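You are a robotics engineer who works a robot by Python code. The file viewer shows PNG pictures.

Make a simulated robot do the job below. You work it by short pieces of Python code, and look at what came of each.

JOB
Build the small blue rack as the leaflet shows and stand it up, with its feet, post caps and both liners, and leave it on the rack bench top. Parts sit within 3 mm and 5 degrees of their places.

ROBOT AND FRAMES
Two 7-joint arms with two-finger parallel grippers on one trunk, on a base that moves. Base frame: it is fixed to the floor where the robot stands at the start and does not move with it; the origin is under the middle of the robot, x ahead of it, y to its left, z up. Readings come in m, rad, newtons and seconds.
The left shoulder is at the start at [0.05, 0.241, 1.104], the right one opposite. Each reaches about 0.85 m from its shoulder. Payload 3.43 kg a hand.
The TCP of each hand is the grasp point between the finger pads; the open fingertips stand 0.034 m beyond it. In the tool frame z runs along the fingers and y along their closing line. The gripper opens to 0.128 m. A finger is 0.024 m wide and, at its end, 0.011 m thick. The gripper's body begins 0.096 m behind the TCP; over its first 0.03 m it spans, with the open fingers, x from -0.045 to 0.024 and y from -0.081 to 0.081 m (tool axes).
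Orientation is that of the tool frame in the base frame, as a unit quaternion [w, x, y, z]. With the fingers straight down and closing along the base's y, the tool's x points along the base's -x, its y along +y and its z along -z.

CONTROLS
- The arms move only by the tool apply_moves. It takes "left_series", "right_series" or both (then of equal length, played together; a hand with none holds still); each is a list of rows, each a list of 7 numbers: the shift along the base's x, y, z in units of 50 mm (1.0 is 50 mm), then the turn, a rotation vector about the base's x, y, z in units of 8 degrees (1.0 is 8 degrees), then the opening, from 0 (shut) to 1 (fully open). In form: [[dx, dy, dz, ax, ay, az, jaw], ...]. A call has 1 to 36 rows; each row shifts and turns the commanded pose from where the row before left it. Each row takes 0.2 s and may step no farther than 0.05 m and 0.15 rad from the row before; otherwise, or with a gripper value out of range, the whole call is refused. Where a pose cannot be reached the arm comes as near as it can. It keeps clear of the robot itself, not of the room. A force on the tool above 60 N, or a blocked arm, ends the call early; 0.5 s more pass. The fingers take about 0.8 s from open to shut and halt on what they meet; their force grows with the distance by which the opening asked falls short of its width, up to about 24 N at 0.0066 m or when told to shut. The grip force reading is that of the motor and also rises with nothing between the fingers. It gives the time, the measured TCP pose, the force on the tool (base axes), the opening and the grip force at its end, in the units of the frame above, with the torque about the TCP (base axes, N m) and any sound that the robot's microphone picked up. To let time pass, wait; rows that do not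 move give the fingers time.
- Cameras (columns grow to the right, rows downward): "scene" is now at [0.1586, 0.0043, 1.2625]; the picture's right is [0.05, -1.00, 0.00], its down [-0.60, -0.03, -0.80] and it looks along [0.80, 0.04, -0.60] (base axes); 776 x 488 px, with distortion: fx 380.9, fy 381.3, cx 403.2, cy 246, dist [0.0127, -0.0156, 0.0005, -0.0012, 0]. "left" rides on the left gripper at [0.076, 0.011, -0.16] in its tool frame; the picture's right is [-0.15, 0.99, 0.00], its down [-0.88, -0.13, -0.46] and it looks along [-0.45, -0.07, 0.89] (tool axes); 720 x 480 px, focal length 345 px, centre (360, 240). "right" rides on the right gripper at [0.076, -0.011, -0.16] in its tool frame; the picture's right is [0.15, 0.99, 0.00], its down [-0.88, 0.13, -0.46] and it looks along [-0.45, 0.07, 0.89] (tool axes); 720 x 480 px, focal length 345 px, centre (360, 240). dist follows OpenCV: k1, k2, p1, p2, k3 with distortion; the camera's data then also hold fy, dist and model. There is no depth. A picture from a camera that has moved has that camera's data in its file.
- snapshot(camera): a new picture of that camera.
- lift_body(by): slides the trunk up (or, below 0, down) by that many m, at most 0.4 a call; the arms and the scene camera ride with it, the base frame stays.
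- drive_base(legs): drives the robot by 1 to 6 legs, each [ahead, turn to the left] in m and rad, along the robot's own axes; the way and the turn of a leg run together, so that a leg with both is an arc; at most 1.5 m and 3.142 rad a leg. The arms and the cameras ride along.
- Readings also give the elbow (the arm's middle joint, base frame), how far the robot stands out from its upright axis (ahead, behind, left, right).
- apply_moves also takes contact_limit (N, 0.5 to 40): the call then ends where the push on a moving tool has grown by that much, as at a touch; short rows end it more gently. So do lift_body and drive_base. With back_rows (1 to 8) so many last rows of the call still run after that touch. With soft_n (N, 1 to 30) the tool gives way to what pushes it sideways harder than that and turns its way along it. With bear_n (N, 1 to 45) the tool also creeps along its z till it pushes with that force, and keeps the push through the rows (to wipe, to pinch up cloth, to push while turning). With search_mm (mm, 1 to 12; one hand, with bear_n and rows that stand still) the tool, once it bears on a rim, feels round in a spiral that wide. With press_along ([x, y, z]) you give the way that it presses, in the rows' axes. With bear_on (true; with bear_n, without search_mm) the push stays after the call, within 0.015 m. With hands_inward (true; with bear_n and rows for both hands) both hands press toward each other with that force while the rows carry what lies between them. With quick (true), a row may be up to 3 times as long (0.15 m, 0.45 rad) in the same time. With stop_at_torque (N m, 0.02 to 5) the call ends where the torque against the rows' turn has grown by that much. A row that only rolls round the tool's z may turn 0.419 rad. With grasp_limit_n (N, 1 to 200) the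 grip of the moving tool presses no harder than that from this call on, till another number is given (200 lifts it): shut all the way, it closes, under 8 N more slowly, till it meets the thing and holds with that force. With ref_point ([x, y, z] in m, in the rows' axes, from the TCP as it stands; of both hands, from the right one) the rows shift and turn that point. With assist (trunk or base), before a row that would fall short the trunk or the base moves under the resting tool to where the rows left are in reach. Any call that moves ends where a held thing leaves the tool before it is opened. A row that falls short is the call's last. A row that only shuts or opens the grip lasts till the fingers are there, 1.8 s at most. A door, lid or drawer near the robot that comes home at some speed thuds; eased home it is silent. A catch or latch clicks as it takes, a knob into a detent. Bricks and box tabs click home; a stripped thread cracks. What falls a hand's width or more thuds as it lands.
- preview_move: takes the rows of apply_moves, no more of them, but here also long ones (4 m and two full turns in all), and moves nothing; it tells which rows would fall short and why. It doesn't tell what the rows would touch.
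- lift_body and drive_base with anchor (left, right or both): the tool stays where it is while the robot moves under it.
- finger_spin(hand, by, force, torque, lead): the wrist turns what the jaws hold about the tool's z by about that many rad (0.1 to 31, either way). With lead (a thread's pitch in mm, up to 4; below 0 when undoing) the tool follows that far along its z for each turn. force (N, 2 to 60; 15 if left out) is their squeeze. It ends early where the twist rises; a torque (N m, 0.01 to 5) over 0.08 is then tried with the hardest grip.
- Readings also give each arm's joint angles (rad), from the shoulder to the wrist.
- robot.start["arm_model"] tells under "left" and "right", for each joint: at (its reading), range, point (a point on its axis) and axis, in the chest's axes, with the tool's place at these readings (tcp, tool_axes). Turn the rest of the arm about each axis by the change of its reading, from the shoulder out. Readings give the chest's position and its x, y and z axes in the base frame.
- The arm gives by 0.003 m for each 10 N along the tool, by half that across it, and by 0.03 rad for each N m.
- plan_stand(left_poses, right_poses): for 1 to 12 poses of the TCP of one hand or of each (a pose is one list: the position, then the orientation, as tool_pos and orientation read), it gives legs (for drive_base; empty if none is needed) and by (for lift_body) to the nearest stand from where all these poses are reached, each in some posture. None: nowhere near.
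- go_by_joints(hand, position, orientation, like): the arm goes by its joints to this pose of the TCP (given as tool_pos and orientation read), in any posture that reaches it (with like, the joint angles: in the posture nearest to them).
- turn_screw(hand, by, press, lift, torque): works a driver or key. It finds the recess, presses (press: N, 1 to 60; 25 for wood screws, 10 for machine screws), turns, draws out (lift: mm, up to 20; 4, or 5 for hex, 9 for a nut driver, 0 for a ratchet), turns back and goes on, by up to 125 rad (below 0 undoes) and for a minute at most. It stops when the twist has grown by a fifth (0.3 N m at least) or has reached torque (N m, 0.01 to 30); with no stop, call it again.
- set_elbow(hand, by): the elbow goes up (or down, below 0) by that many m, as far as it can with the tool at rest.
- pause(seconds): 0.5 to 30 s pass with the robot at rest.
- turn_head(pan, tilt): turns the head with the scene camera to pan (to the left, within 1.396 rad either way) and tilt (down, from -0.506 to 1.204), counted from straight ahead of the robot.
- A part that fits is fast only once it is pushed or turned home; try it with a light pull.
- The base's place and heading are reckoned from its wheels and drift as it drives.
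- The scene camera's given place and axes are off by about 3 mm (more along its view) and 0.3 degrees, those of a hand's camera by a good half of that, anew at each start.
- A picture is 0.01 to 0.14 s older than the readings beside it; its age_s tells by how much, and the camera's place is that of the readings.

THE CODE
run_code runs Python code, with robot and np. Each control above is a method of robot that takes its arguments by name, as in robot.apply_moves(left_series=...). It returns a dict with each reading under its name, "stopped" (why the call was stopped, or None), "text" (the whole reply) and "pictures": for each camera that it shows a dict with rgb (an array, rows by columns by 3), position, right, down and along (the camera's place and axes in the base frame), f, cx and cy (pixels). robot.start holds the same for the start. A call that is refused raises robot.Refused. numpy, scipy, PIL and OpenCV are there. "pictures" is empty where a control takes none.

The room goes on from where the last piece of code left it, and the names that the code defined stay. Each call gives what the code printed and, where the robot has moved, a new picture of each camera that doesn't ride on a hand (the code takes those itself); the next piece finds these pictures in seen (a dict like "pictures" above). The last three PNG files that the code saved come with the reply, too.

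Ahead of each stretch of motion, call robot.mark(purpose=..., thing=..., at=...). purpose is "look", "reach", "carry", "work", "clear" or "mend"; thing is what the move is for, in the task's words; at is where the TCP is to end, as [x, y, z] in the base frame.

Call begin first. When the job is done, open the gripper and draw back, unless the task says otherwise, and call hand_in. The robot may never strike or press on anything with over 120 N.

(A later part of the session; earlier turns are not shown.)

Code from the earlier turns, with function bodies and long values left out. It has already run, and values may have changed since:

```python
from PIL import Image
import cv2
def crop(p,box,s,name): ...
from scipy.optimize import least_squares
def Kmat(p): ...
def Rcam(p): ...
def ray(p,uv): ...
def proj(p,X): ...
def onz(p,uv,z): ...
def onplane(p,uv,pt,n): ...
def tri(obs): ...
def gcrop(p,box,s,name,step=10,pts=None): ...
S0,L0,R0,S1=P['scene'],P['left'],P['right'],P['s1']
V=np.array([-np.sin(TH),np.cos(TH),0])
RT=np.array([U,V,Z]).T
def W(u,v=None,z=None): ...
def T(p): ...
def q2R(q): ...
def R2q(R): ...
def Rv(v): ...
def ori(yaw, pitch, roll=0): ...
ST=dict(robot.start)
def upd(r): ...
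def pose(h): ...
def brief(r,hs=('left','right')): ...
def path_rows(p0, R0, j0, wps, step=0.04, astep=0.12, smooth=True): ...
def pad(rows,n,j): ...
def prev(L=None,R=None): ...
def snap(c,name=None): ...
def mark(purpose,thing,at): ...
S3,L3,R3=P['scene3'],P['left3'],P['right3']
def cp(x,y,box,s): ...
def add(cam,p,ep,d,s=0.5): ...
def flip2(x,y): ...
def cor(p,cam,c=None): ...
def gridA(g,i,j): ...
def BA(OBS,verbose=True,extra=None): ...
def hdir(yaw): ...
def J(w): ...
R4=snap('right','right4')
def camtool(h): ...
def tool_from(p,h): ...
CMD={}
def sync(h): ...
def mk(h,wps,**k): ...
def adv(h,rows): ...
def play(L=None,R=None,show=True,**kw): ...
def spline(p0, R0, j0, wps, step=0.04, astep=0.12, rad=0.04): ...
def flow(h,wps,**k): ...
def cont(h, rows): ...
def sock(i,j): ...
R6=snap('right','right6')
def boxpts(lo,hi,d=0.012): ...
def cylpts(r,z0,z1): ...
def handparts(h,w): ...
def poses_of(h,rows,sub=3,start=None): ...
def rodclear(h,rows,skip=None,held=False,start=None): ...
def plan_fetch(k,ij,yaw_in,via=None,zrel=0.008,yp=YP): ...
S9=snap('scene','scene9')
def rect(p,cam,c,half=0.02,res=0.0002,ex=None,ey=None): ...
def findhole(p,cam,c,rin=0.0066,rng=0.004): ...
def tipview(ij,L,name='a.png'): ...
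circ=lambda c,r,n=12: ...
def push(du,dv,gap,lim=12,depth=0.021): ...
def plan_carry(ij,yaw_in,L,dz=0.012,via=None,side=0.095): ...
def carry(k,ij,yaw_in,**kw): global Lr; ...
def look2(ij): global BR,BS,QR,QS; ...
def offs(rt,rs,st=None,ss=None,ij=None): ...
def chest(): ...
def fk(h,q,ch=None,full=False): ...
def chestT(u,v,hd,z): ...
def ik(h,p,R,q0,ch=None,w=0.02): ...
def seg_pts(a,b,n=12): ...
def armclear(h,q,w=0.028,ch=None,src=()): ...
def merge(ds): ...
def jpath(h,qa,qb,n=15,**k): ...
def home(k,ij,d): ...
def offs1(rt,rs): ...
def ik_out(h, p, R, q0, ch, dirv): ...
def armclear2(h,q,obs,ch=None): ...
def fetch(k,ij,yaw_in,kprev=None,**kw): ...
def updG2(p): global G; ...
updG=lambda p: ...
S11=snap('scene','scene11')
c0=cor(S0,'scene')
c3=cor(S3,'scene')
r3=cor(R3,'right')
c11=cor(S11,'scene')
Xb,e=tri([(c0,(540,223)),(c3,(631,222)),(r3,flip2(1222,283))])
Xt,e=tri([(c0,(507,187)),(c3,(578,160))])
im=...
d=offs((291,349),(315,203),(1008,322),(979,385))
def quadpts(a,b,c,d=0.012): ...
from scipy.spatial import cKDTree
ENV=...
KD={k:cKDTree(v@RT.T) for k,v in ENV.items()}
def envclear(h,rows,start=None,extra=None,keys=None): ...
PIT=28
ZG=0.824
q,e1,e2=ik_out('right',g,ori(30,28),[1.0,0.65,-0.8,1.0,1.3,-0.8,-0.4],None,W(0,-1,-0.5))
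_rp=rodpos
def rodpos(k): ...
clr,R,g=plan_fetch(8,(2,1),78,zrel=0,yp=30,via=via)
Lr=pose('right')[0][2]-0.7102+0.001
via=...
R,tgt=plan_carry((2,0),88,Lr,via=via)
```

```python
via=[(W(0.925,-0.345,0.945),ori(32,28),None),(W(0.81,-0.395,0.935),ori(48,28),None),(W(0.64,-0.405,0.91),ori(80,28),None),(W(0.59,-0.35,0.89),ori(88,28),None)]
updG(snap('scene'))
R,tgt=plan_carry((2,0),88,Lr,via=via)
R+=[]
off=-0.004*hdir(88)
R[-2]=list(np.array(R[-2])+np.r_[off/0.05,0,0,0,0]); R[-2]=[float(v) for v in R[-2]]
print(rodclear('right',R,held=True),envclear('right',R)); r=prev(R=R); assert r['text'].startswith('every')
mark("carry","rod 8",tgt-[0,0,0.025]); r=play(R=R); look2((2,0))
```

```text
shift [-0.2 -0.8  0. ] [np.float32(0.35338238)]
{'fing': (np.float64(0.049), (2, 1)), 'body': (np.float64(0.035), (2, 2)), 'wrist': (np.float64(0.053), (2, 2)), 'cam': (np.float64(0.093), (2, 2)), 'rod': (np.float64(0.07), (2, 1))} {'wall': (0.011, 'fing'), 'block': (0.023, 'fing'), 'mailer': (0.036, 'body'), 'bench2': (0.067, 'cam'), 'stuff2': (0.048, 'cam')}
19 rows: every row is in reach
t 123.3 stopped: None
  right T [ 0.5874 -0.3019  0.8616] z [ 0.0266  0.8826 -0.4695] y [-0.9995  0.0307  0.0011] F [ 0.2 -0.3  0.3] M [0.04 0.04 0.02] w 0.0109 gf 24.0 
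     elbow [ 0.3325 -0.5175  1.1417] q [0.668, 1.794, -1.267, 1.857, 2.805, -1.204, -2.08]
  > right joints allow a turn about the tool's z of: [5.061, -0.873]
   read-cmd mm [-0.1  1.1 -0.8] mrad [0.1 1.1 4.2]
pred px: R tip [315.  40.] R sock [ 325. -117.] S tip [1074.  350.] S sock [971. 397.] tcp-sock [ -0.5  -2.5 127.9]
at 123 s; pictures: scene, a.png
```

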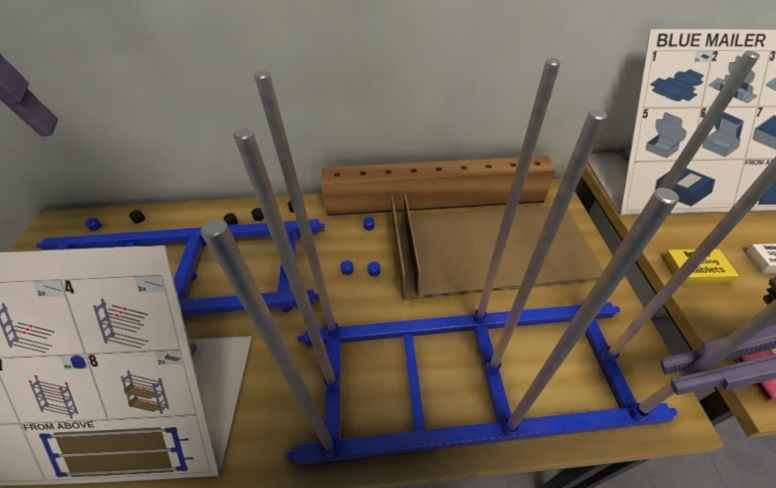

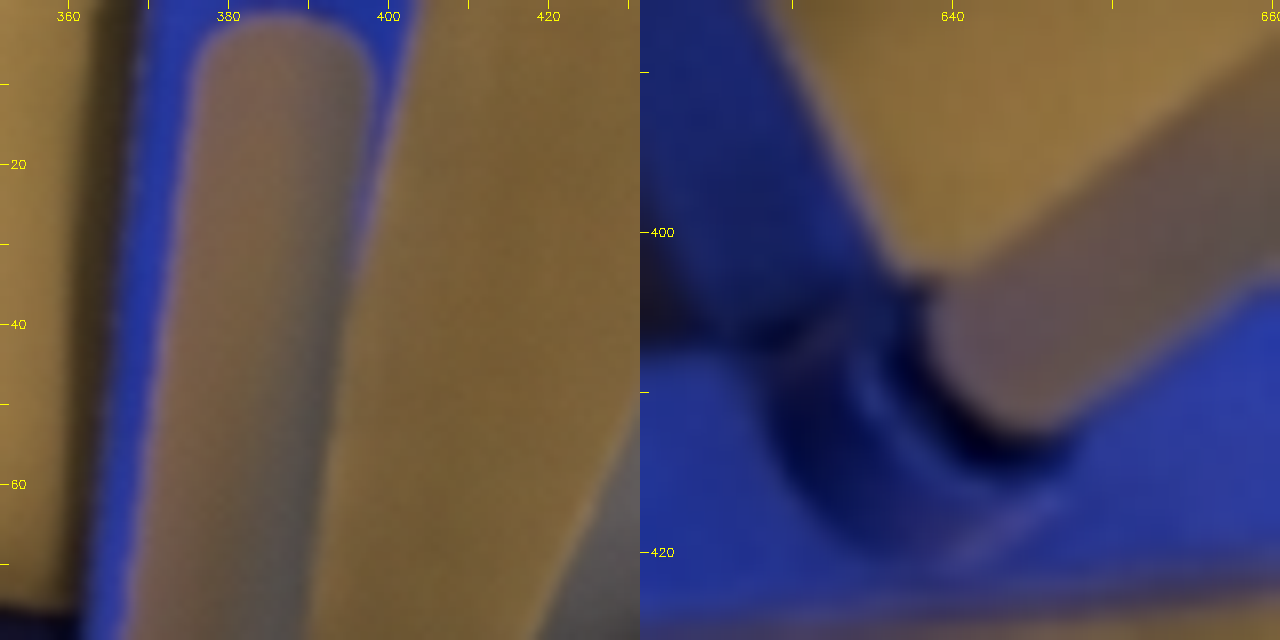

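```python
tip,e=tri([(QR,cp(285,78,BR,8)),(QS,cp(1016-640,348,BS,16))]); so=onz(QS,cp(973-640,394,BS,16),0.7338)
d=T(tip-so)*1000; print(T(tip),e,T(so),d, pose('right')[0][2]-Lr)
home(8,(2,0),d)
```

```text
[ 0.5882 -0.2972  0.7463] [array([ 0.7, -0.1]), array([-0.1, -0.3])] [ 0.5881 -0.2998  0.7338] [ 0.1112  2.6449 12.4749] 0.7458000000000001
t 125.8 stopped: stopped in row 9 (right hand): the force on the tool changed by as much as was asked; the commanded pose now lies on the row's line, as far along as the tool got
  right T [ 0.5874 -0.3061  0.8352] z [ 0.0299  0.8816 -0.4711] y [-0.9994  0.0351  0.0022] F [-0.8  0.7  0. ] M [ 0.09 -0.07  0.03] w 0.0109 gf 23.8 
     elbow [ 0.3428 -0.5156  1.1281] q [0.648, 1.744, -1.302, 1.808, 2.8, -1.187, -2.131]
  > right joints allow a turn about the tool's z of: [5.061, -0.873]
  > heard: snap
  > stopped in row 9 (right hand): the force on the tool changed by as much as was asked; the commanded pose now lies on the row's line, as far along as the tool got
   read-cmd mm [0. 0. 0.] mrad [0. 0. 0.]
tip z 0.7194000000000002
at 126 s; pictures: scene
```

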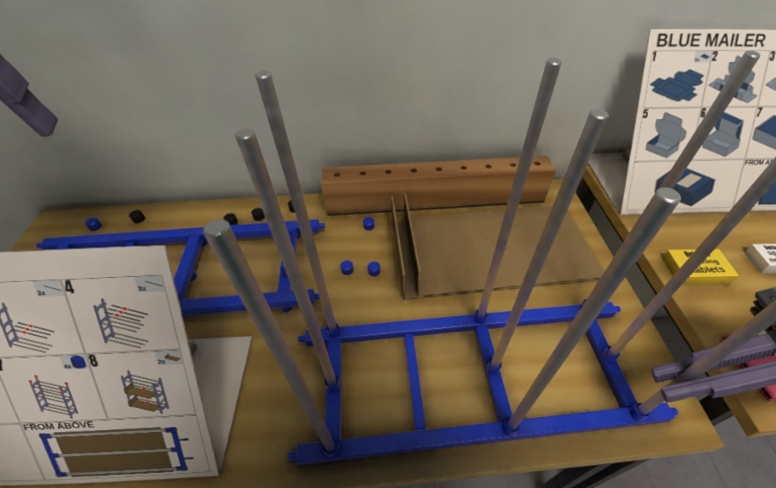

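```python
p1=CMD['right'][0]
clr=mk('right',[(None,None,J(0.03)),(p1-0.05*hdir(88),ori(86,28),None,0.025)])
pv=W(0.57,-0.42,1.02); Rv_=ori(55,14)
R=spline(*cont('right',clr),[(W(0.58,-0.39,0.88),ori(75,24),J(0.04)),(pv,Rv_,J(0.06))],rad=0.02)
print(rodclear('right',R,start=cont('right',clr)),envclear('right',clr+R)); r=prev(R=clr+R); assert r['text'].startswith('every')
mark("clear","rod 8",pv+[0,0,0.12]); r=play(R=clr+R)
r=upd(robot.lift_body(by=0.12,anchor='left')); brief(r); sync('left'); sync('right'); print(ST['chest position'],ST['trunk travel left (down, up)'])
L12=snap('left','left12'); S12=snap('scene','scene12'); R12=snap('right','right12')
gcrop(L12,(130,0,580,210),3.2,'a.png')
crop(np.ascontiguousarray(R12['rgb'][::-1,::-1]),(0,100,720,480),1.8,'b.png')
```

```text
{'fing': (np.float64(0.024), (2, 0)), 'body': (np.float64(0.122), (2, 0)), 'wrist': (np.float64(0.176), (2, 0)), 'cam': (np.float64(0.209), (2, 0))} {'stuff2': (0.021, 'cam'), 'bench2': (0.054, 'cam')}
9 rows: every row is in reach
t 128.3 stopped: None
  right T [ 0.5681 -0.4183  1.0214] z [ 0.56    0.7927 -0.2409] y [-0.816   0.578   0.0047] F [0.5 0.6 0.1] M [-0.03 -0.02 -0.04] w 0.0596 gf 0.1 
     elbow [ 0.1761 -0.4577  1.0906] q [1.59, 2.271, -1.628, 1.817, 2.878, -1.403, -1.564]
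  > right joints allow a turn about the tool's z of: [4.538, -2.094]
   read-cmd mm [-1.9  1.7  1.4] mrad [ 3.5  3.3 -5.4]
t 130.7 stopped: None
  left T [0.825  0.398  1.0701] z [ 0.2604  0.001  -0.9655] y [-0.0024  1.      0.0004] F [-0.5 -0.4 -0.2] M [-0.02  0.   -0.01] w 0.0767 gf 0.0 
     elbow [0.5029 0.5439 1.2712] q [1.97, 1.1, -1.829, 1.7, 1.616, -1.431, 0.588]
  right T [ 0.568  -0.4202  1.1417] z [ 0.5577  0.7946 -0.2397] y [-0.8179  0.5754  0.0044] F [-0.1 -0.2 -0.2] M [-0.   -0.03  0.02] w 0.0596 gf 0.0 
     elbow [ 0.1722 -0.4563  1.2044] q [1.616, 2.271, -1.634, 1.812, 2.864, -1.412, -1.548]
[0.2999, 0.0797, 1.2138] [-0.387, 0.014]
at 131 s; pictures: scene, a.png, b.png
```

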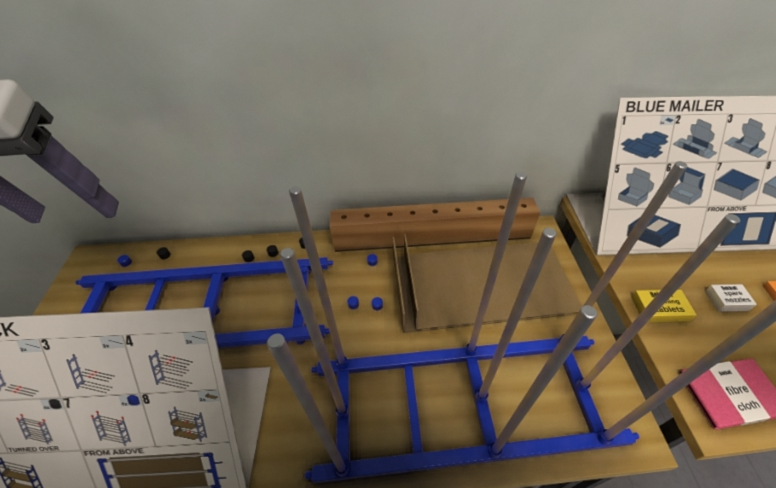

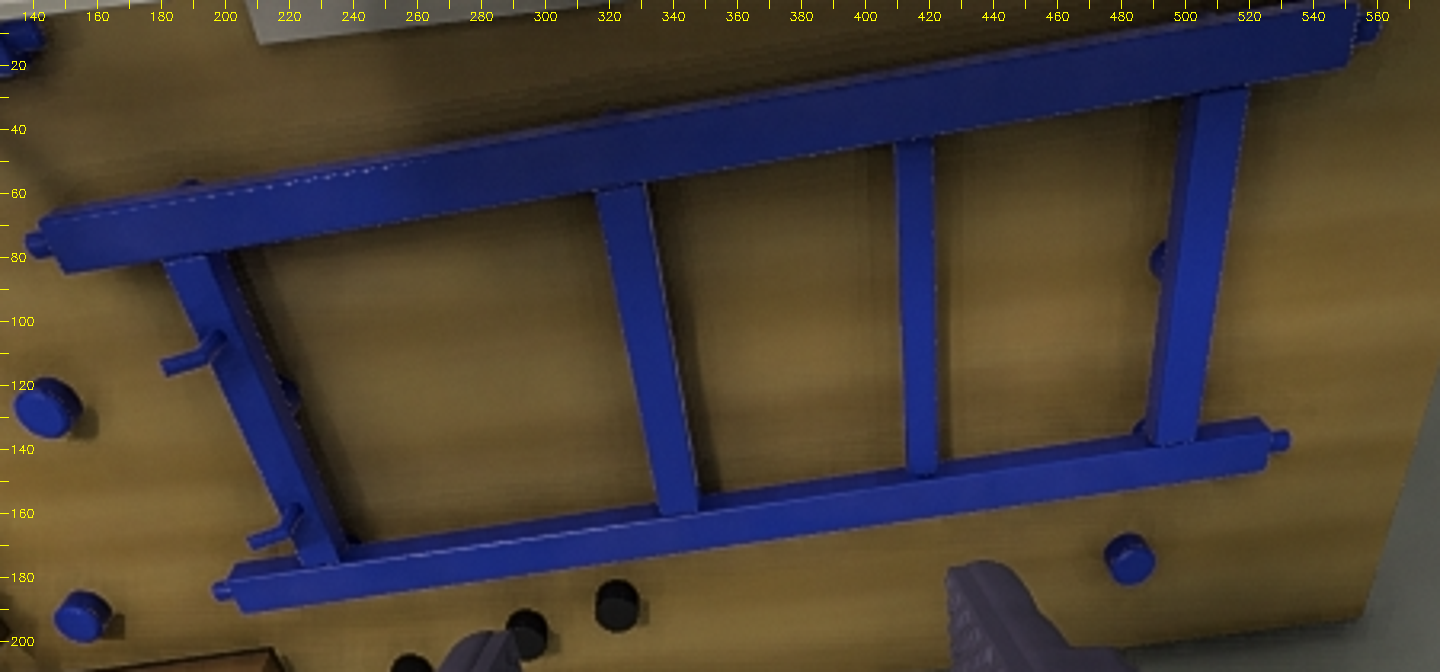

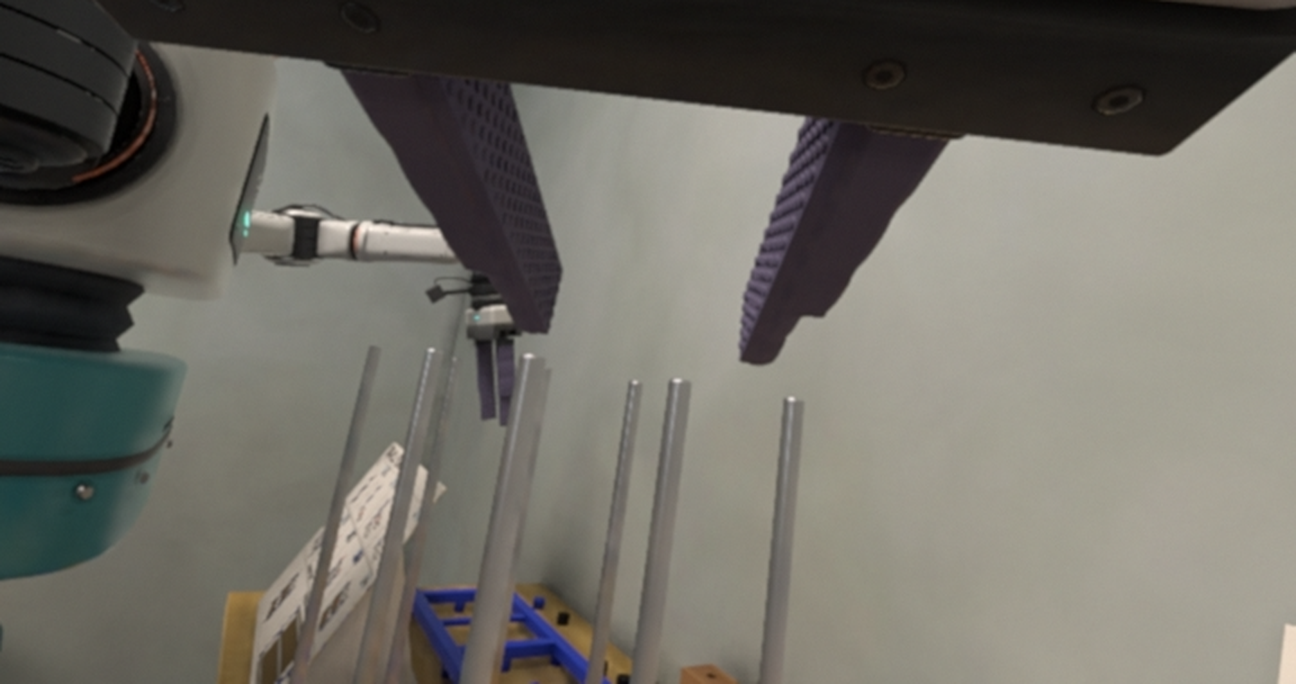

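```python
from scipy.ndimage import map_coordinates, gaussian_filter
def box(lo,hi): return np.array([[x,y,z] for x in(lo[0],hi[0]) for y in(lo[1],hi[1]) for z in(lo[2],hi[2])],float)
def cyl(c0,c1,r,n=16):
    c0,c1=np.array(c0,float),np.array(c1,float); d=(c1-c0)/np.linalg.norm(c1-c0); a=np.cross(d,[0.3,0.5,0.8]); a/=np.linalg.norm(a); b=np.cross(d,a)
    t=np.linspace(0,2*np.pi,n,endpoint=False); ring=r*(np.cos(t)[:,None]*a+np.sin(t)[:,None]*b); return np.vstack([c0+ring,c1+ring])
DIM=dict(w=0.082,d1=0.2294,d2=0.175,pw=0.022,pt=0.018,e1=0.036,e2=0.038,rw=0.018,rt=0.016,tb=0.115,tw=0.012,sr=0.0095,sh=0.014,gr=0.005,gl=0.009)
def frame_parts(D,sg=1):
    # local: x across (depth), y toward the foot end, z toward the socket side*sg ; origin mid rung centre
    w,pw,pt=D['w'],D['pw'],D['pt']; y1,y0=D['d1']+D['e1'],-D['d2']-D['e2']; ps=[]
    for s in(-1,1):
        ps.append(box([s*w-pw/2,y0,-pt/2],[s*w+pw/2,y1,pt/2]))
        ps.append(cyl([s*w,y1,0],[s*w,y1+D['gl'],0],D['gr'])); ps.append(cyl([s*w,y0,0],[s*w,y0-D['gl'],0],D['gr']))
    for y in(D['d1'],0,-D['d2']):
        ps.append(box([-w,y-D['rw']/2,-D['rt']/2],[w,y+D['rw']/2,D['rt']/2]))
        for xx in(-w,0,w): ps.append(cyl([xx,y,0],[xx,y,sg*(pt/2+D['sh'])],D['sr']))
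    ps.append(box([-w,D['tb']-D['tw']/2,-D['tw']/2],[w,D['tb']+D['tw']/2,D['tw']/2]))
    return ps
def blueness(rgb):
    f=rgb.astype(np.float32); return gaussian_filter((f[...,2]-0.5*(f[...,0]+f[...,1]))/(f.sum(2)+30),0.5)
def sil_samples(q,parts,stepx=4,occ=()):
    H,Wd=q['rgb'].shape[:2]; hulls=[];out=[]
    allp=list(parts)+list(occ)
    for Pp in allp:
        Xc=(Pp-q['position'])@Rcam(q)
        if Xc[:,2].min()<0.02 or (np.abs(Xc[:,:2])/Xc[:,2:]).max()>3: hulls.append(None); continue
        uv=proj(q,Pp).astype(np.float32); idx=cv2.convexHull(uv,returnPoints=False).ravel(); hulls.append((uv,idx))
    for k,hh in enumerate(hulls[:len(parts)]):
        if hh is None: continue
        uv,idx=hh; cen=uv[idx].mean(0)
        for a,b in zip(idx,np.roll(idx,-1)):
            e=uv[b]-uv[a]; ln=np.linalg.norm(e)
            if ln<0.8: continue
            nrm=np.array([e[1],-e[0]])/ln; nrm*=np.sign(nrm@((uv[a]+uv[b])/2-cen))
            n=max(1,int(ln/stepx))
            for t in (np.arange(n)+0.5)/n:
                m=proj(q,parts[k][a]+t*(parts[k][b]-parts[k][a]))
                if not(4<m[0]<Wd-5 and 4<m[1]<H-5): continue
                mm=m+nrm*2.0
                if any(h2 is not None and j!=k and (cv2.pointPolygonTest(h2[0][h2[1]],(float(mm[0]),float(mm[1])),False)>0 or cv2.pointPolygonTest(h2[0][h2[1]],(float(m[0]),float(m[1])),True)>(-1.5 if j>=len(parts) else 0.3)) for j,h2 in enumerate(hulls)): continue
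                out.append((k,a,b,t,m,nrm))
    return out
def edge_find(img,m,nrm,rng,thr):
    s=np.arange(-rng-1.5,rng+1.51,0.25); v=map_coordinates(img,[m[1]+s*nrm[1],m[0]+s*nrm[0]],order=1,mode='nearest')
    g=v[:-12]-v[12:]; sc=s[6:-6]; gg=v[4:-8]-v[8:-4]
    i=np.argmax(gg*(g>thr))
    if g[i]<=thr or i==0 or i==len(gg)-1: return None
    lo,hi=max(0,i-4),min(len(gg),i+5); wv=np.maximum(gg[lo:hi]-0.5*gg[i],0)
    if wv.sum()<=0: return None
    return m+nrm*(wv@sc[lo:hi]/wv.sum())
def edgefit(model,x0,views,rngs=(6,3,2),thr=0.12,prior=None,feat=blueness,occ=None,scale=None,stepx=4):
    x=np.array(x0,float); imgs=[feat(q['rgb']) for q in views]
    for rng in rngs:
        parts=model(x); data=[]
        for vi,(q,img) in enumerate(zip(views,imgs)):
            o=[(k,a,b,t,e,n) for k,a,b,t,m,n in sil_samples(q,parts,stepx,occ[vi] if occ else ()) for e in[edge_find(img,m,n,rng,thr)] if e is not None]; data.append(o)
        def f(x):
            parts=model(x); res=[]
            for q,o in zip(views,data):
                if not o: continue
                Xw=np.array([parts[k][a]+t*(parts[k][b]-parts[k][a]) for k,a,b,t,e,n in o])
                res.append(np.sum((np.atleast_2d(proj(q,Xw))-np.array([d[4] for d in o]))*np.array([d[5] for d in o]),axis=1))
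            if prior: res.append(prior(x))
            return np.concatenate(res)
        s=least_squares(f,x,x_scale=0.001 if scale is None else scale,loss='cauchy',f_scale=0.5 if rng<4 else 1.5); x=s.x
    n=[len(o) for o in data]; i=0; med=[]
    for k in n: med.append(round(float(np.median(np.abs(s.fun[i:i+k]))),2) if k else None); i+=k
    sd=np.sqrt(np.diag(np.linalg.pinv(s.jac.T@s.jac)))*0.5
    return x,dict(n=n,med=med,sd=sd)
def overlay(q,parts,box_,s,name,col=(0,255,0)):
    x0,y0,x1,y1=box_; im=np.array(Image.fromarray(q['rgb']).crop(box_).resize((int((x1-x0)*s),int((y1-y0)*s)),Image.BICUBIC)).copy()
    for k,a,b,t,m,n in sil_samples(q,parts,3): cv2.circle(im,(int(round((m[0]-x0+0.5)*s)),int(round((m[1]-y0+0.5)*s))),1,col,-1)
    Image.fromarray(im).save(name)
def place(parts,x):  # x = u,v,z, rotvec (bench axes)
    Rr=RT@Rv(x[3:6]); t=W(x[:3]); return [Pp@Rr.T+t for Pp in parts]
cL12=cor(L12,'left')
m1=onz(cL12,cp(621,186,(130,0),3.2),0.734); m2=onz(cL12,cp(679,514,(130,0),3.2),0.734); print(T(m1),T(m2))
cB=T((m1+m2)/2); aB=np.arctan2(*(T(m2-m1)[[1,0]]))
keys=['pw','pt','e1','e2','rw','rt','tb','tw','sr','sh','gr','gl','d1','d2','w']
def modelB(x):
    D=dict(DIM); D.update(zip(keys,x[4:])); return place(frame_parts(D,-1),[x[0],x[1],x[2],0,0,x[3]])
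x0=np.r_[cB[0],cB[1],0.726,aB,[DIM[k] for k in keys]]
views=[cL12,cor(R6,'right'),cor(S3,'scene'),cor(R4,'right'),cor(S12,'scene')]
xb,info=edgefit(modelB,x0,views,prior=lambda x:(x[4:]-x0[4:])/0.002)
print(xb[:4],dict(zip(keys,xb[4:].round(4))),info)
overlay(cL12,modelB(xb),(130,0,580,210),3.2,'a.png'); overlay(views[1],modelB(xb),(200,0,560,220),3.5,'b.png')
```

```text
[0.8258 0.3637 0.734 ] [0.9682 0.3613 0.734 ]
[ 0.8976  0.3622  0.7262 -0.0002] {'pw': np.float64(0.0214), 'pt': np.float64(0.0151), 'e1': np.float64(0.0362), 'e2': np.float64(0.0423), 'rw': np.float64(0.0183), 'rt': np.float64(0.0153), 'tb': np.float64(0.1155), 'tw': np.float64(0.0123), 'sr': np.float64(0.0076), 'sh': np.float64(0.0181), 'gr': np.float64(0.0109), 'gl': np.float64(0.0061), 'd1': np.float64(0.2299), 'd2': np.float64(0.1743), 'w': np.float64(0.0824)} {'n': [548, 264, 259, 228, 238], 'med': [0.31, 1.05, 0.41, 0.19, 0.39], 'sd': array([0.0001, 0.0001, 0.0001, 0.0003, 0.0002, 0.0003, 0.0007, 0.0005, 0.0002, 0.0002, 0.0002, 0.0002, 0.0002, 0.0003, 0.0002, 0.0006, 0.0002,
       0.0001, 0.0001])}
at 131 s; pictures: a.png, b.png
```

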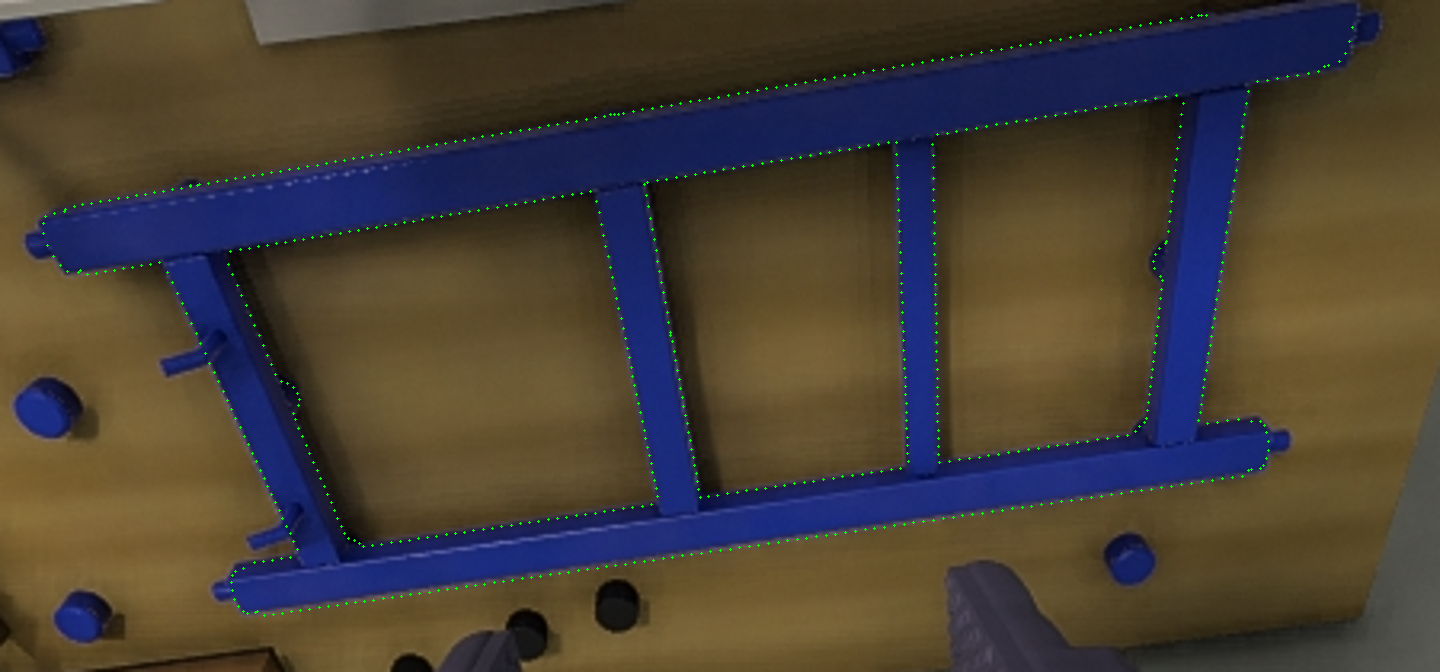

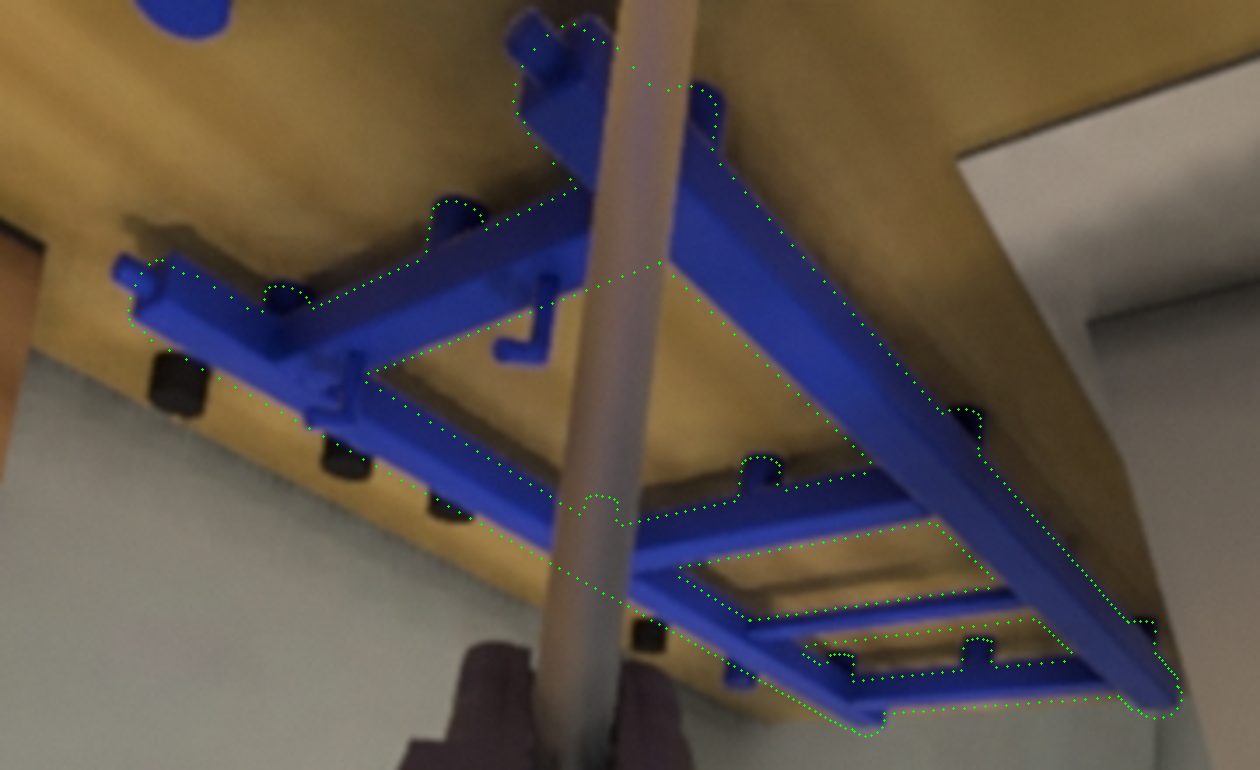

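```python
def adj(q,c):
    R=Rcam(q); o=dict(q); o['position']=q['position']+(R@c[3:6] if len(c)>3 else 0); o['right'],o['down'],o['along']=(R@Rv(c[:3])).T; return o
def edgefit2(model,x0,views,rngs=(6,3,2),thr=0.12,prior=None,feat=blueness,occ=None,vs=(0.003,0.001),stepx=4,vw=3):
    # as edgefit, with a pose correction for each view
    nx=len(x0); x=np.r_[x0,np.zeros(6*len(views))]; imgs=[feat(q['rgb']) for q in views]; sg=np.r_[[vs[0]]*3,[vs[1]]*3]
    for rng in rngs:
        parts=model(x[:nx]); data=[]
        for vi,(q,img) in enumerate(zip(views,imgs)):
            qq=adj(q,x[nx+6*vi:nx+6*vi+6])
            o=[(k,a,b,t,e,n) for k,a,b,t,m,n in sil_samples(qq,parts,stepx,occ[vi] if occ else ()) for e in[edge_find(img,m,n,rng,thr)] if e is not None]
            off=np.r_[0,np.cumsum([len(p_) for p_ in parts])]
            data.append((np.array([off[d[0]]+d[1] for d in o],int),np.array([off[d[0]]+d[2] for d in o],int),np.array([d[3] for d in o]),np.array([d[4] for d in o]),np.array([d[5] for d in o])))
        fs=0.5 if rng<4 else 1.5
        def f(x):
            A=np.vstack(model(x[:nx])); res=[]
            for vi,(q,(ia,ib,t,e,n)) in enumerate(zip(views,data)):
                if len(t)==0: continue
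                rr=np.sum((np.atleast_2d(proj(adj(q,x[nx+6*vi:nx+6*vi+6]),A[ia]+t[:,None]*(A[ib]-A[ia])))-e)*n,axis=1)
                res.append(np.sign(rr)*fs*np.sqrt(np.log1p((rr/fs)**2)))
            if prior: res.append(prior(x[:nx]))
            res.append((x[nx:].reshape(-1,6)/sg).ravel()*0.5*vw)
            return np.concatenate(res)
        s=least_squares(f,x,x_scale=0.001,max_nfev=25); x=s.x
    n=[len(d[2]) for d in data]; i=0; med=[]
    for k in n: med.append(round(float(np.median(np.abs(s.fun[i:i+k]))),2) if k else None); i+=k
    return x[:nx],dict(n=n,med=med,vc=x[nx:].reshape(-1,6),views=[adj(q,c) for q,c in zip(views,x[nx:].reshape(-1,6))])
DIM.update(e1=0.042,e2=0.049,pw=0.021,pt=0.016,rt=0.015,sr=0.0088,sh=0.016,gr=0.0047,gl=0.009,d1=0.2296,d2=0.1747)
def modelAB(x):
    D=dict(DIM); D.update(zip(keys,x[8:])); return place(frame_parts(D,-1),[x[0],x[1],x[2],0,0,x[3]])+place(frame_parts(D,1),[x[4],x[5],x[6],0,0,x[7]])
x0=np.r_[xb[:4],0.6688,-0.1234,0.711,-0.0115,[DIM[k] for k in keys]]
views=[cor(L3,'left'),cor(R3,'right'),cor(S3,'scene'),cor(R4,'right'),cor(R6,'right')]
xab,info=edgefit2(modelAB,x0,views,rngs=(4,3,2,2),prior=lambda x:(x[8:]-x0[8:])/0.002)
print(xab[:8],dict(zip(keys,xab[8:].round(4).tolist())),info['n'],info['med'],info['vc'])
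overlay(info['views'][0],modelAB(xab),(60,0,580,210),2.8,'a.png'); overlay(info['views'][4],modelAB(xab),(200,0,560,220),3.5,'b.png')
```

```text
[ 0.8982  0.3629  0.7265 -0.0012  0.6693 -0.1237  0.7112 -0.0094] {'pw': 0.0209, 'pt': 0.0142, 'e1': 0.0439, 'e2': 0.0489, 'rw': 0.0175, 'rt': 0.0157, 'tb': 0.1153, 'tw': 0.0126, 'sr': 0.0085, 'sh': 0.0169, 'gr': 0.0044, 'gl': 0.0105, 'd1': 0.2305, 'd2': 0.1746, 'w': 0.082} [635, 804, 834, 238, 358] [0.24, 0.34, 0.24, 0.18, 0.25] [[ 0.0005  0.     -0.0006  0.0002 -0.0006  0.0011]
 [-0.0002  0.0007  0.001  -0.0003  0.     -0.0009]
 [ 0.0004 -0.001  -0.0013 -0.0002  0.0004  0.0002]
 [ 0.0002 -0.0001  0.0015  0.0008 -0.0002  0.0001]
 [-0.0034 -0.0017 -0.0009 -0.0009  0.0009 -0.0003]]
at 131 s; pictures: a.png, b.png
```

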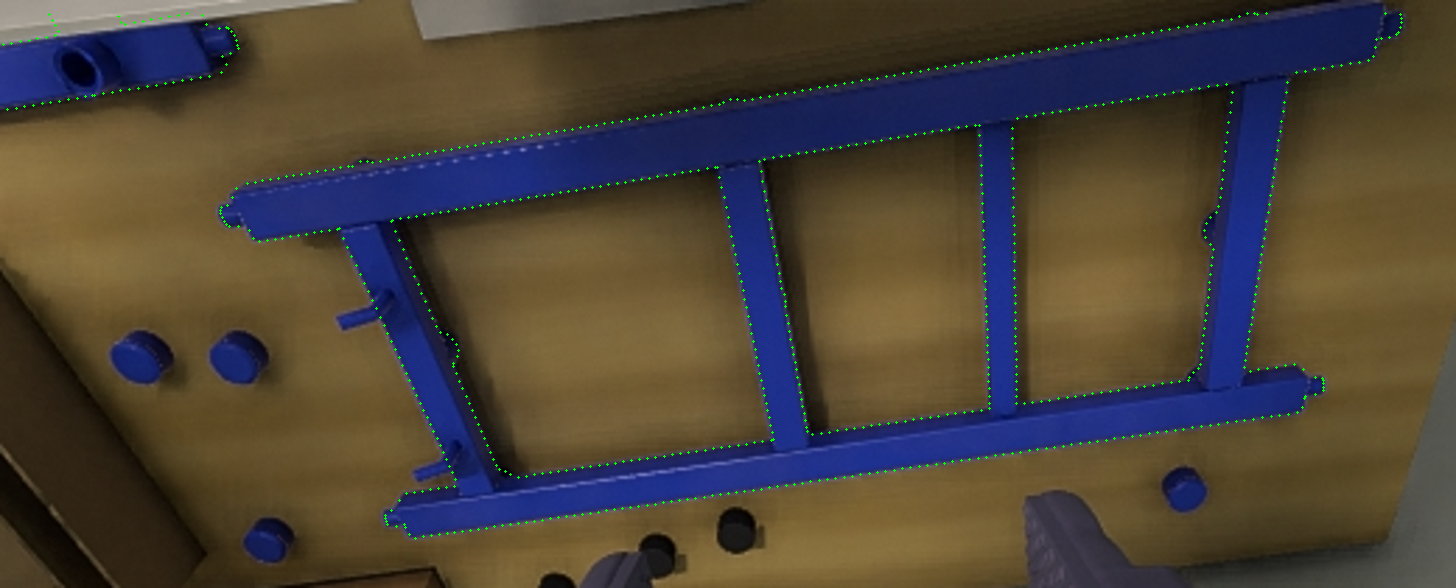

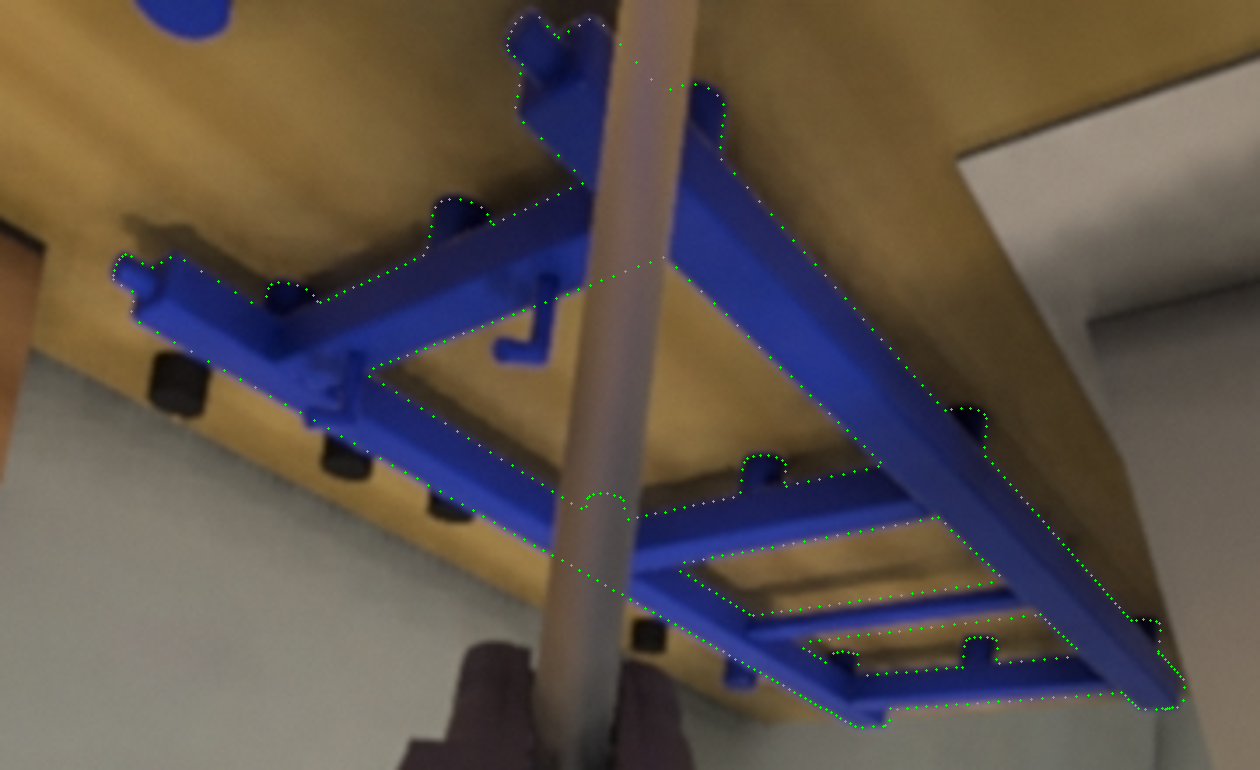

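```python
DIM.update(dict(zip(keys,xab[8:]))); DIM.update(pt=0.015,rt=0.015,d1=0.230,d2=0.175,sh=0.0163)
def frame_parts(D,sg=1):
    w,pw,pt=D['w'],D['pw'],D['pt']; y1,y0=D['d1']+D['e1'],-D['d2']-D['e2']; ps=[]
    for s in(-1,1):
        ps.append(box([s*w-pw/2,y0,-pt/2],[s*w+pw/2,y1,pt/2]))
        ps.append(cyl([s*w,y1,0],[s*w,y1+D['gl'],0],D['gr'])); ps.append(cyl([s*w,y0,0],[s*w,y0-D['gl'],0],D['gr']))
    for y in(D['d1'],0,-D['d2']):
        ps.append(box([-w,y-D['rw']/2,-D['rt']/2],[w,y+D['rw']/2,D['rt']/2]))
        for xx in(-w,0,w): ps.append(cyl([xx,y,0],[xx,y,sg*(pt/2+D['sh'])],D['sr']))
    ps.append(box([-w,D['tb']-D['tw']/2,-0.004],[w,D['tb']+D['tw']/2,0.004]))
    return ps
gB=W(0.8982,0.363,0.7462); RB=ori(-0.07,90)
L1=flow('left',[(gB+W(0.005,0,0.16),RB,J(0.05)),(gB+[0,0,0.06],RB,J(0.045))],rad=0.03)
L2=path_rows(*cont('left',L1),[(gB,None,None,0.02),(None,None,0)])
tB=W(0.671,-0.124,1.178)
L3_=spline(*cont('left',L1+L2),[(gB+W(0,0.005,0.06),None,None),(W(0.89,0.385,1.02),None,None),(W(0.82,0.39,1.20),None,None),(W(0.72,0.2,1.20),None,None),(tB+[0,0,0.02],None,None),(tB,None,None)],rad=0.03)
print(envclear('left',L1+L2+L3_)); prev(L=L1+L2)
r=robot.preview_move(left_series=path_rows(*CMD['left'],0.3,[(gB,RB,None),(W(0.89,0.385,1.02),None,None),(W(0.82,0.39,1.20),None,None),(W(0.72,0.2,1.20),None,None),(tB+[0,0,0.02],None,None),(tB-[0,0,0.03],None,None)],step=0.08,astep=0.3)); print(r['text'])
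```

```text
{'leaflet': (0.044, 'cam'), 'table': (0.009, 'fing')}
12 rows: every row is in reach
left hand would fall short: row 20, 21 (row 20: the arm would meet the robot's body; short by 0.021 m and 0.0 rad; no clear posture reaches the last pose from here; it does with the tool turned by [-0.262, -0.035, 0.0] rad about the base axes; with assist the robot looks for a place from which the rows are in reach)
at 131 s; pictures: scene
```

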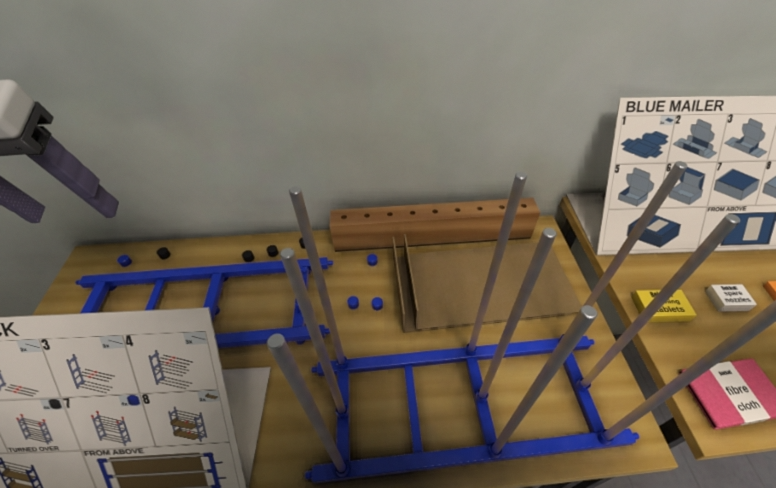

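```python
def PS(p,R): return [float(v) for v in p]+R2q(R)
r=robot.plan_stand(left_poses=[PS(gB,RB),PS(W(0.82,0.39,1.20),RB),PS(tB+[0,0,0.02],RB),PS(tB-[0,0,0.03],RB)]); print(r['text'])
r=robot.plan_stand(left_poses=[PS(gB,RB),PS(tB+W(0,-0.05,0.02),RB),PS(tB+W(0,-0.05,-0.03),RB)]); print(r['text'])
print(r.keys())
```

```text
legs: [[0.0, -0.524]]
by: 0.0
legs: [[0.0, -0.524]]
by: 0.0
dict_keys(['stopped', 'text', 'legs', 'by', 'pictures'])
at 131 s; pictures: scene
```

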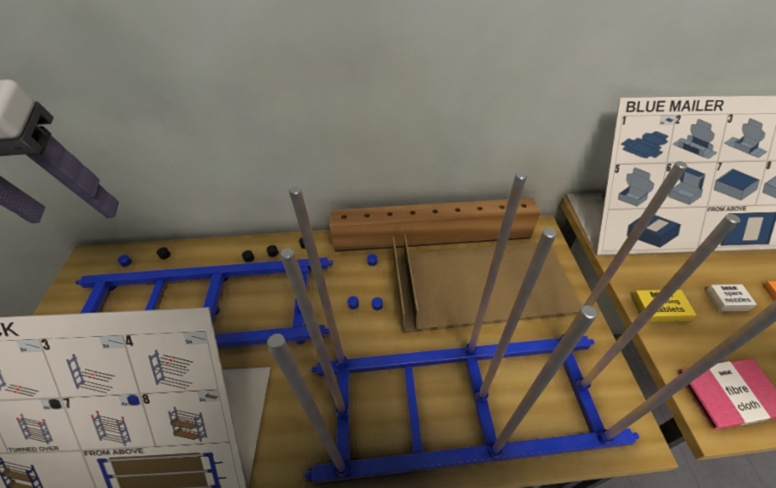

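```python
mark("reach","second side frame",gB)
r=play(L=L1)
L13=snap('left','left13'); q=cor(L13,'left')
xB=np.r_[xab[:3],0,0,xab[3]]
FB=frame_parts(DIM,-1); FA=frame_parts(DIM,1)
def handocc(h,p):
    t,Rt=tool_from(p,h); w=p['st'][h+'_gripper_width']
    ps=[box([-0.013,w/2-0.001,-0.1],[0.013,w/2+0.019,0.035]),box([-0.013,-w/2+0.001,-0.1],[0.013,-w/2-0.019,0.035]),box([-0.03,-0.085,-0.125],[0.026,0.085,-0.094])]
    return [Pp@Rt.T+t for Pp in ps]
x,info=edgefit(lambda x:place(FB,[x[0],x[1],x[2],0,0,x[3]]),xab[:4],[q],occ=[handocc('left',L13)]); print(x,info)
overlay(q,place(FB,[x[0],x[1],x[2],0,0,x[3]]),(0,0,720,340),2,'a.png')
```

```text
t 133.8 stopped: None
  left T [0.897  0.3596 0.8073] z [-0.0001 -0.002  -1.    ] y [ 0.0008  1.     -0.002 ] F [-0.5 -0.1  0.2] M [ 0.03  0.02 -0.01] w 0.0455 gf 0.1 
     elbow [0.6238 0.4173 1.1566] q [1.379, 0.541, -1.855, 0.833, 1.71, -1.176, 0.286]
  > left joints allow a turn about the tool's z of: [3.142, -2.793]
   read-cmd mm [-1.2 -3.4  1.1] mrad [-2.   0.1  0.4]
[ 0.8981  0.3626  0.7275 -0.0017] {'n': [820], 'med': [0.39], 'sd': array([0.    , 0.    , 0.0001, 0.0002])}
at 134 s; pictures: scene, a.png
```

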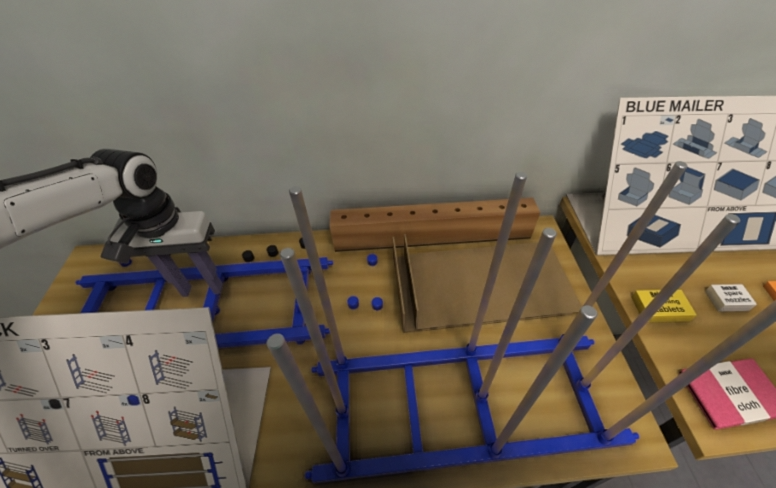

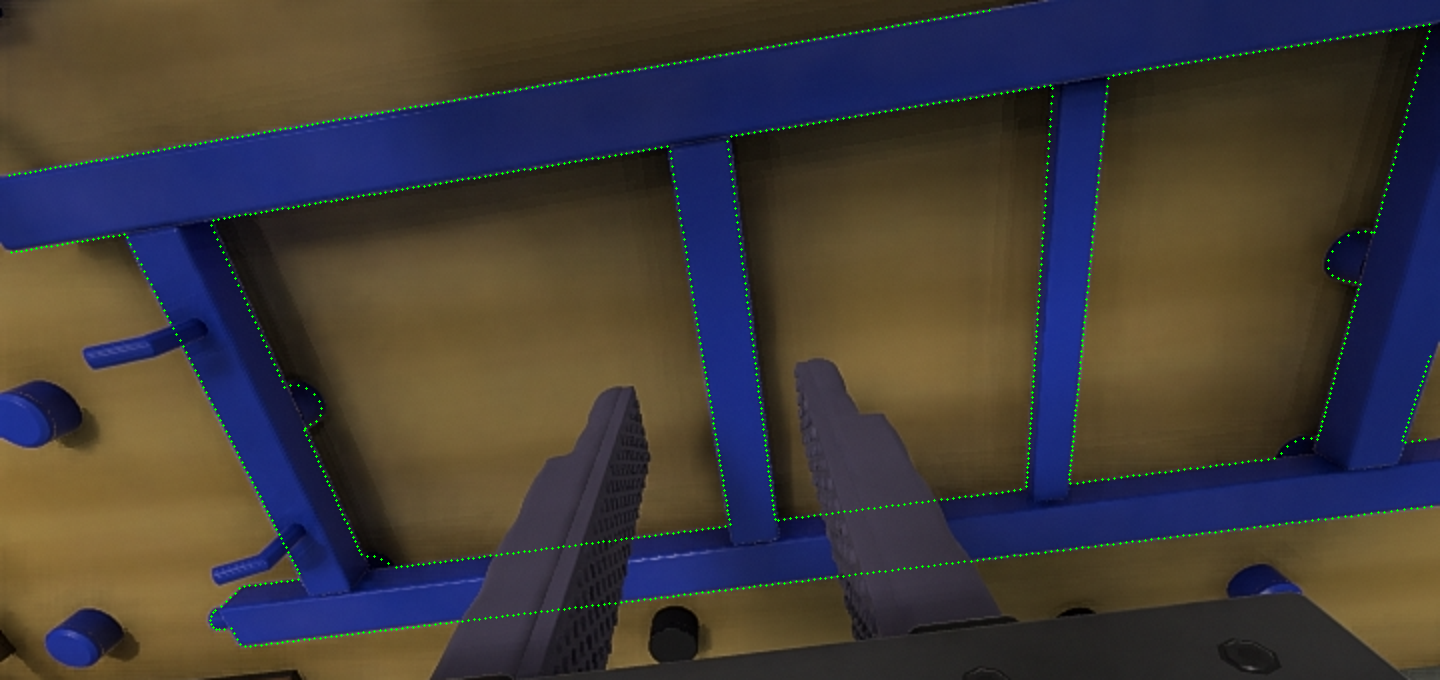

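```python
g2=gB+W(0.0005,0.002,0)
r=play(L=mk('left',[(g2,None,None,0.02),(None,None,0)]))
assert 0.012<ST['left_gripper_width']<0.02
L14=snap('left','left14')
mark("carry","second side frame",tB)
Lc=flow('left',[(gB+W(0,0.005,0.06),None,None),(W(0.89,0.385,1.02),None,None),(W(0.82,0.39,1.20),None,None),(W(0.73,0.24,1.20),None,None)],rad=0.03)
r=play(L=Lc)
L15=snap('left','left15')
Image.fromarray(np.vstack([L14['rgb'][:340],L15['rgb'][:340]])).resize((1080,1020)).save('a.png')
```

```text
t 135.9 stopped: None
  left T [0.8992 0.36   0.7465] z [-0.0023 -0.0038 -1.    ] y [-0.0012  1.     -0.0038] F [ 0.7 -0.  -0.3] M [-0.15  0.05 -0.01] w 0.0185 gf 24.6 
     elbow [0.6319 0.3813 1.1148] q [1.229, 0.401, -1.824, 0.548, 1.742, -1.103, 0.145]
  > left joints allow a turn about the tool's z of: [3.142, -2.793]
   read-cmd mm [ 0.5 -5.   0.3] mrad [-3.8  2.3  2.4]
t 139.8 stopped: None
  left T [0.7326 0.2367 1.2012] z [-0.0023 -0.0038 -1.    ] y [-0.0032  1.     -0.0038] F [ 0.1 -0.4 -1.4] M [-0.05  0.03  0.02] w 0.0185 gf 24.1 
     elbow [0.5568 0.4685 1.3551] q [2.19, 0.728, -1.689, 1.674, 2.068, -1.812, 0.981]
  > left joints allow a turn about the tool's z of: [4.014, -2.269]
   read-cmd mm [ 2.6 -3.3  1.2] mrad [-3.8  2.3  4.4]
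at 140 s; pictures: scene, a.png
```

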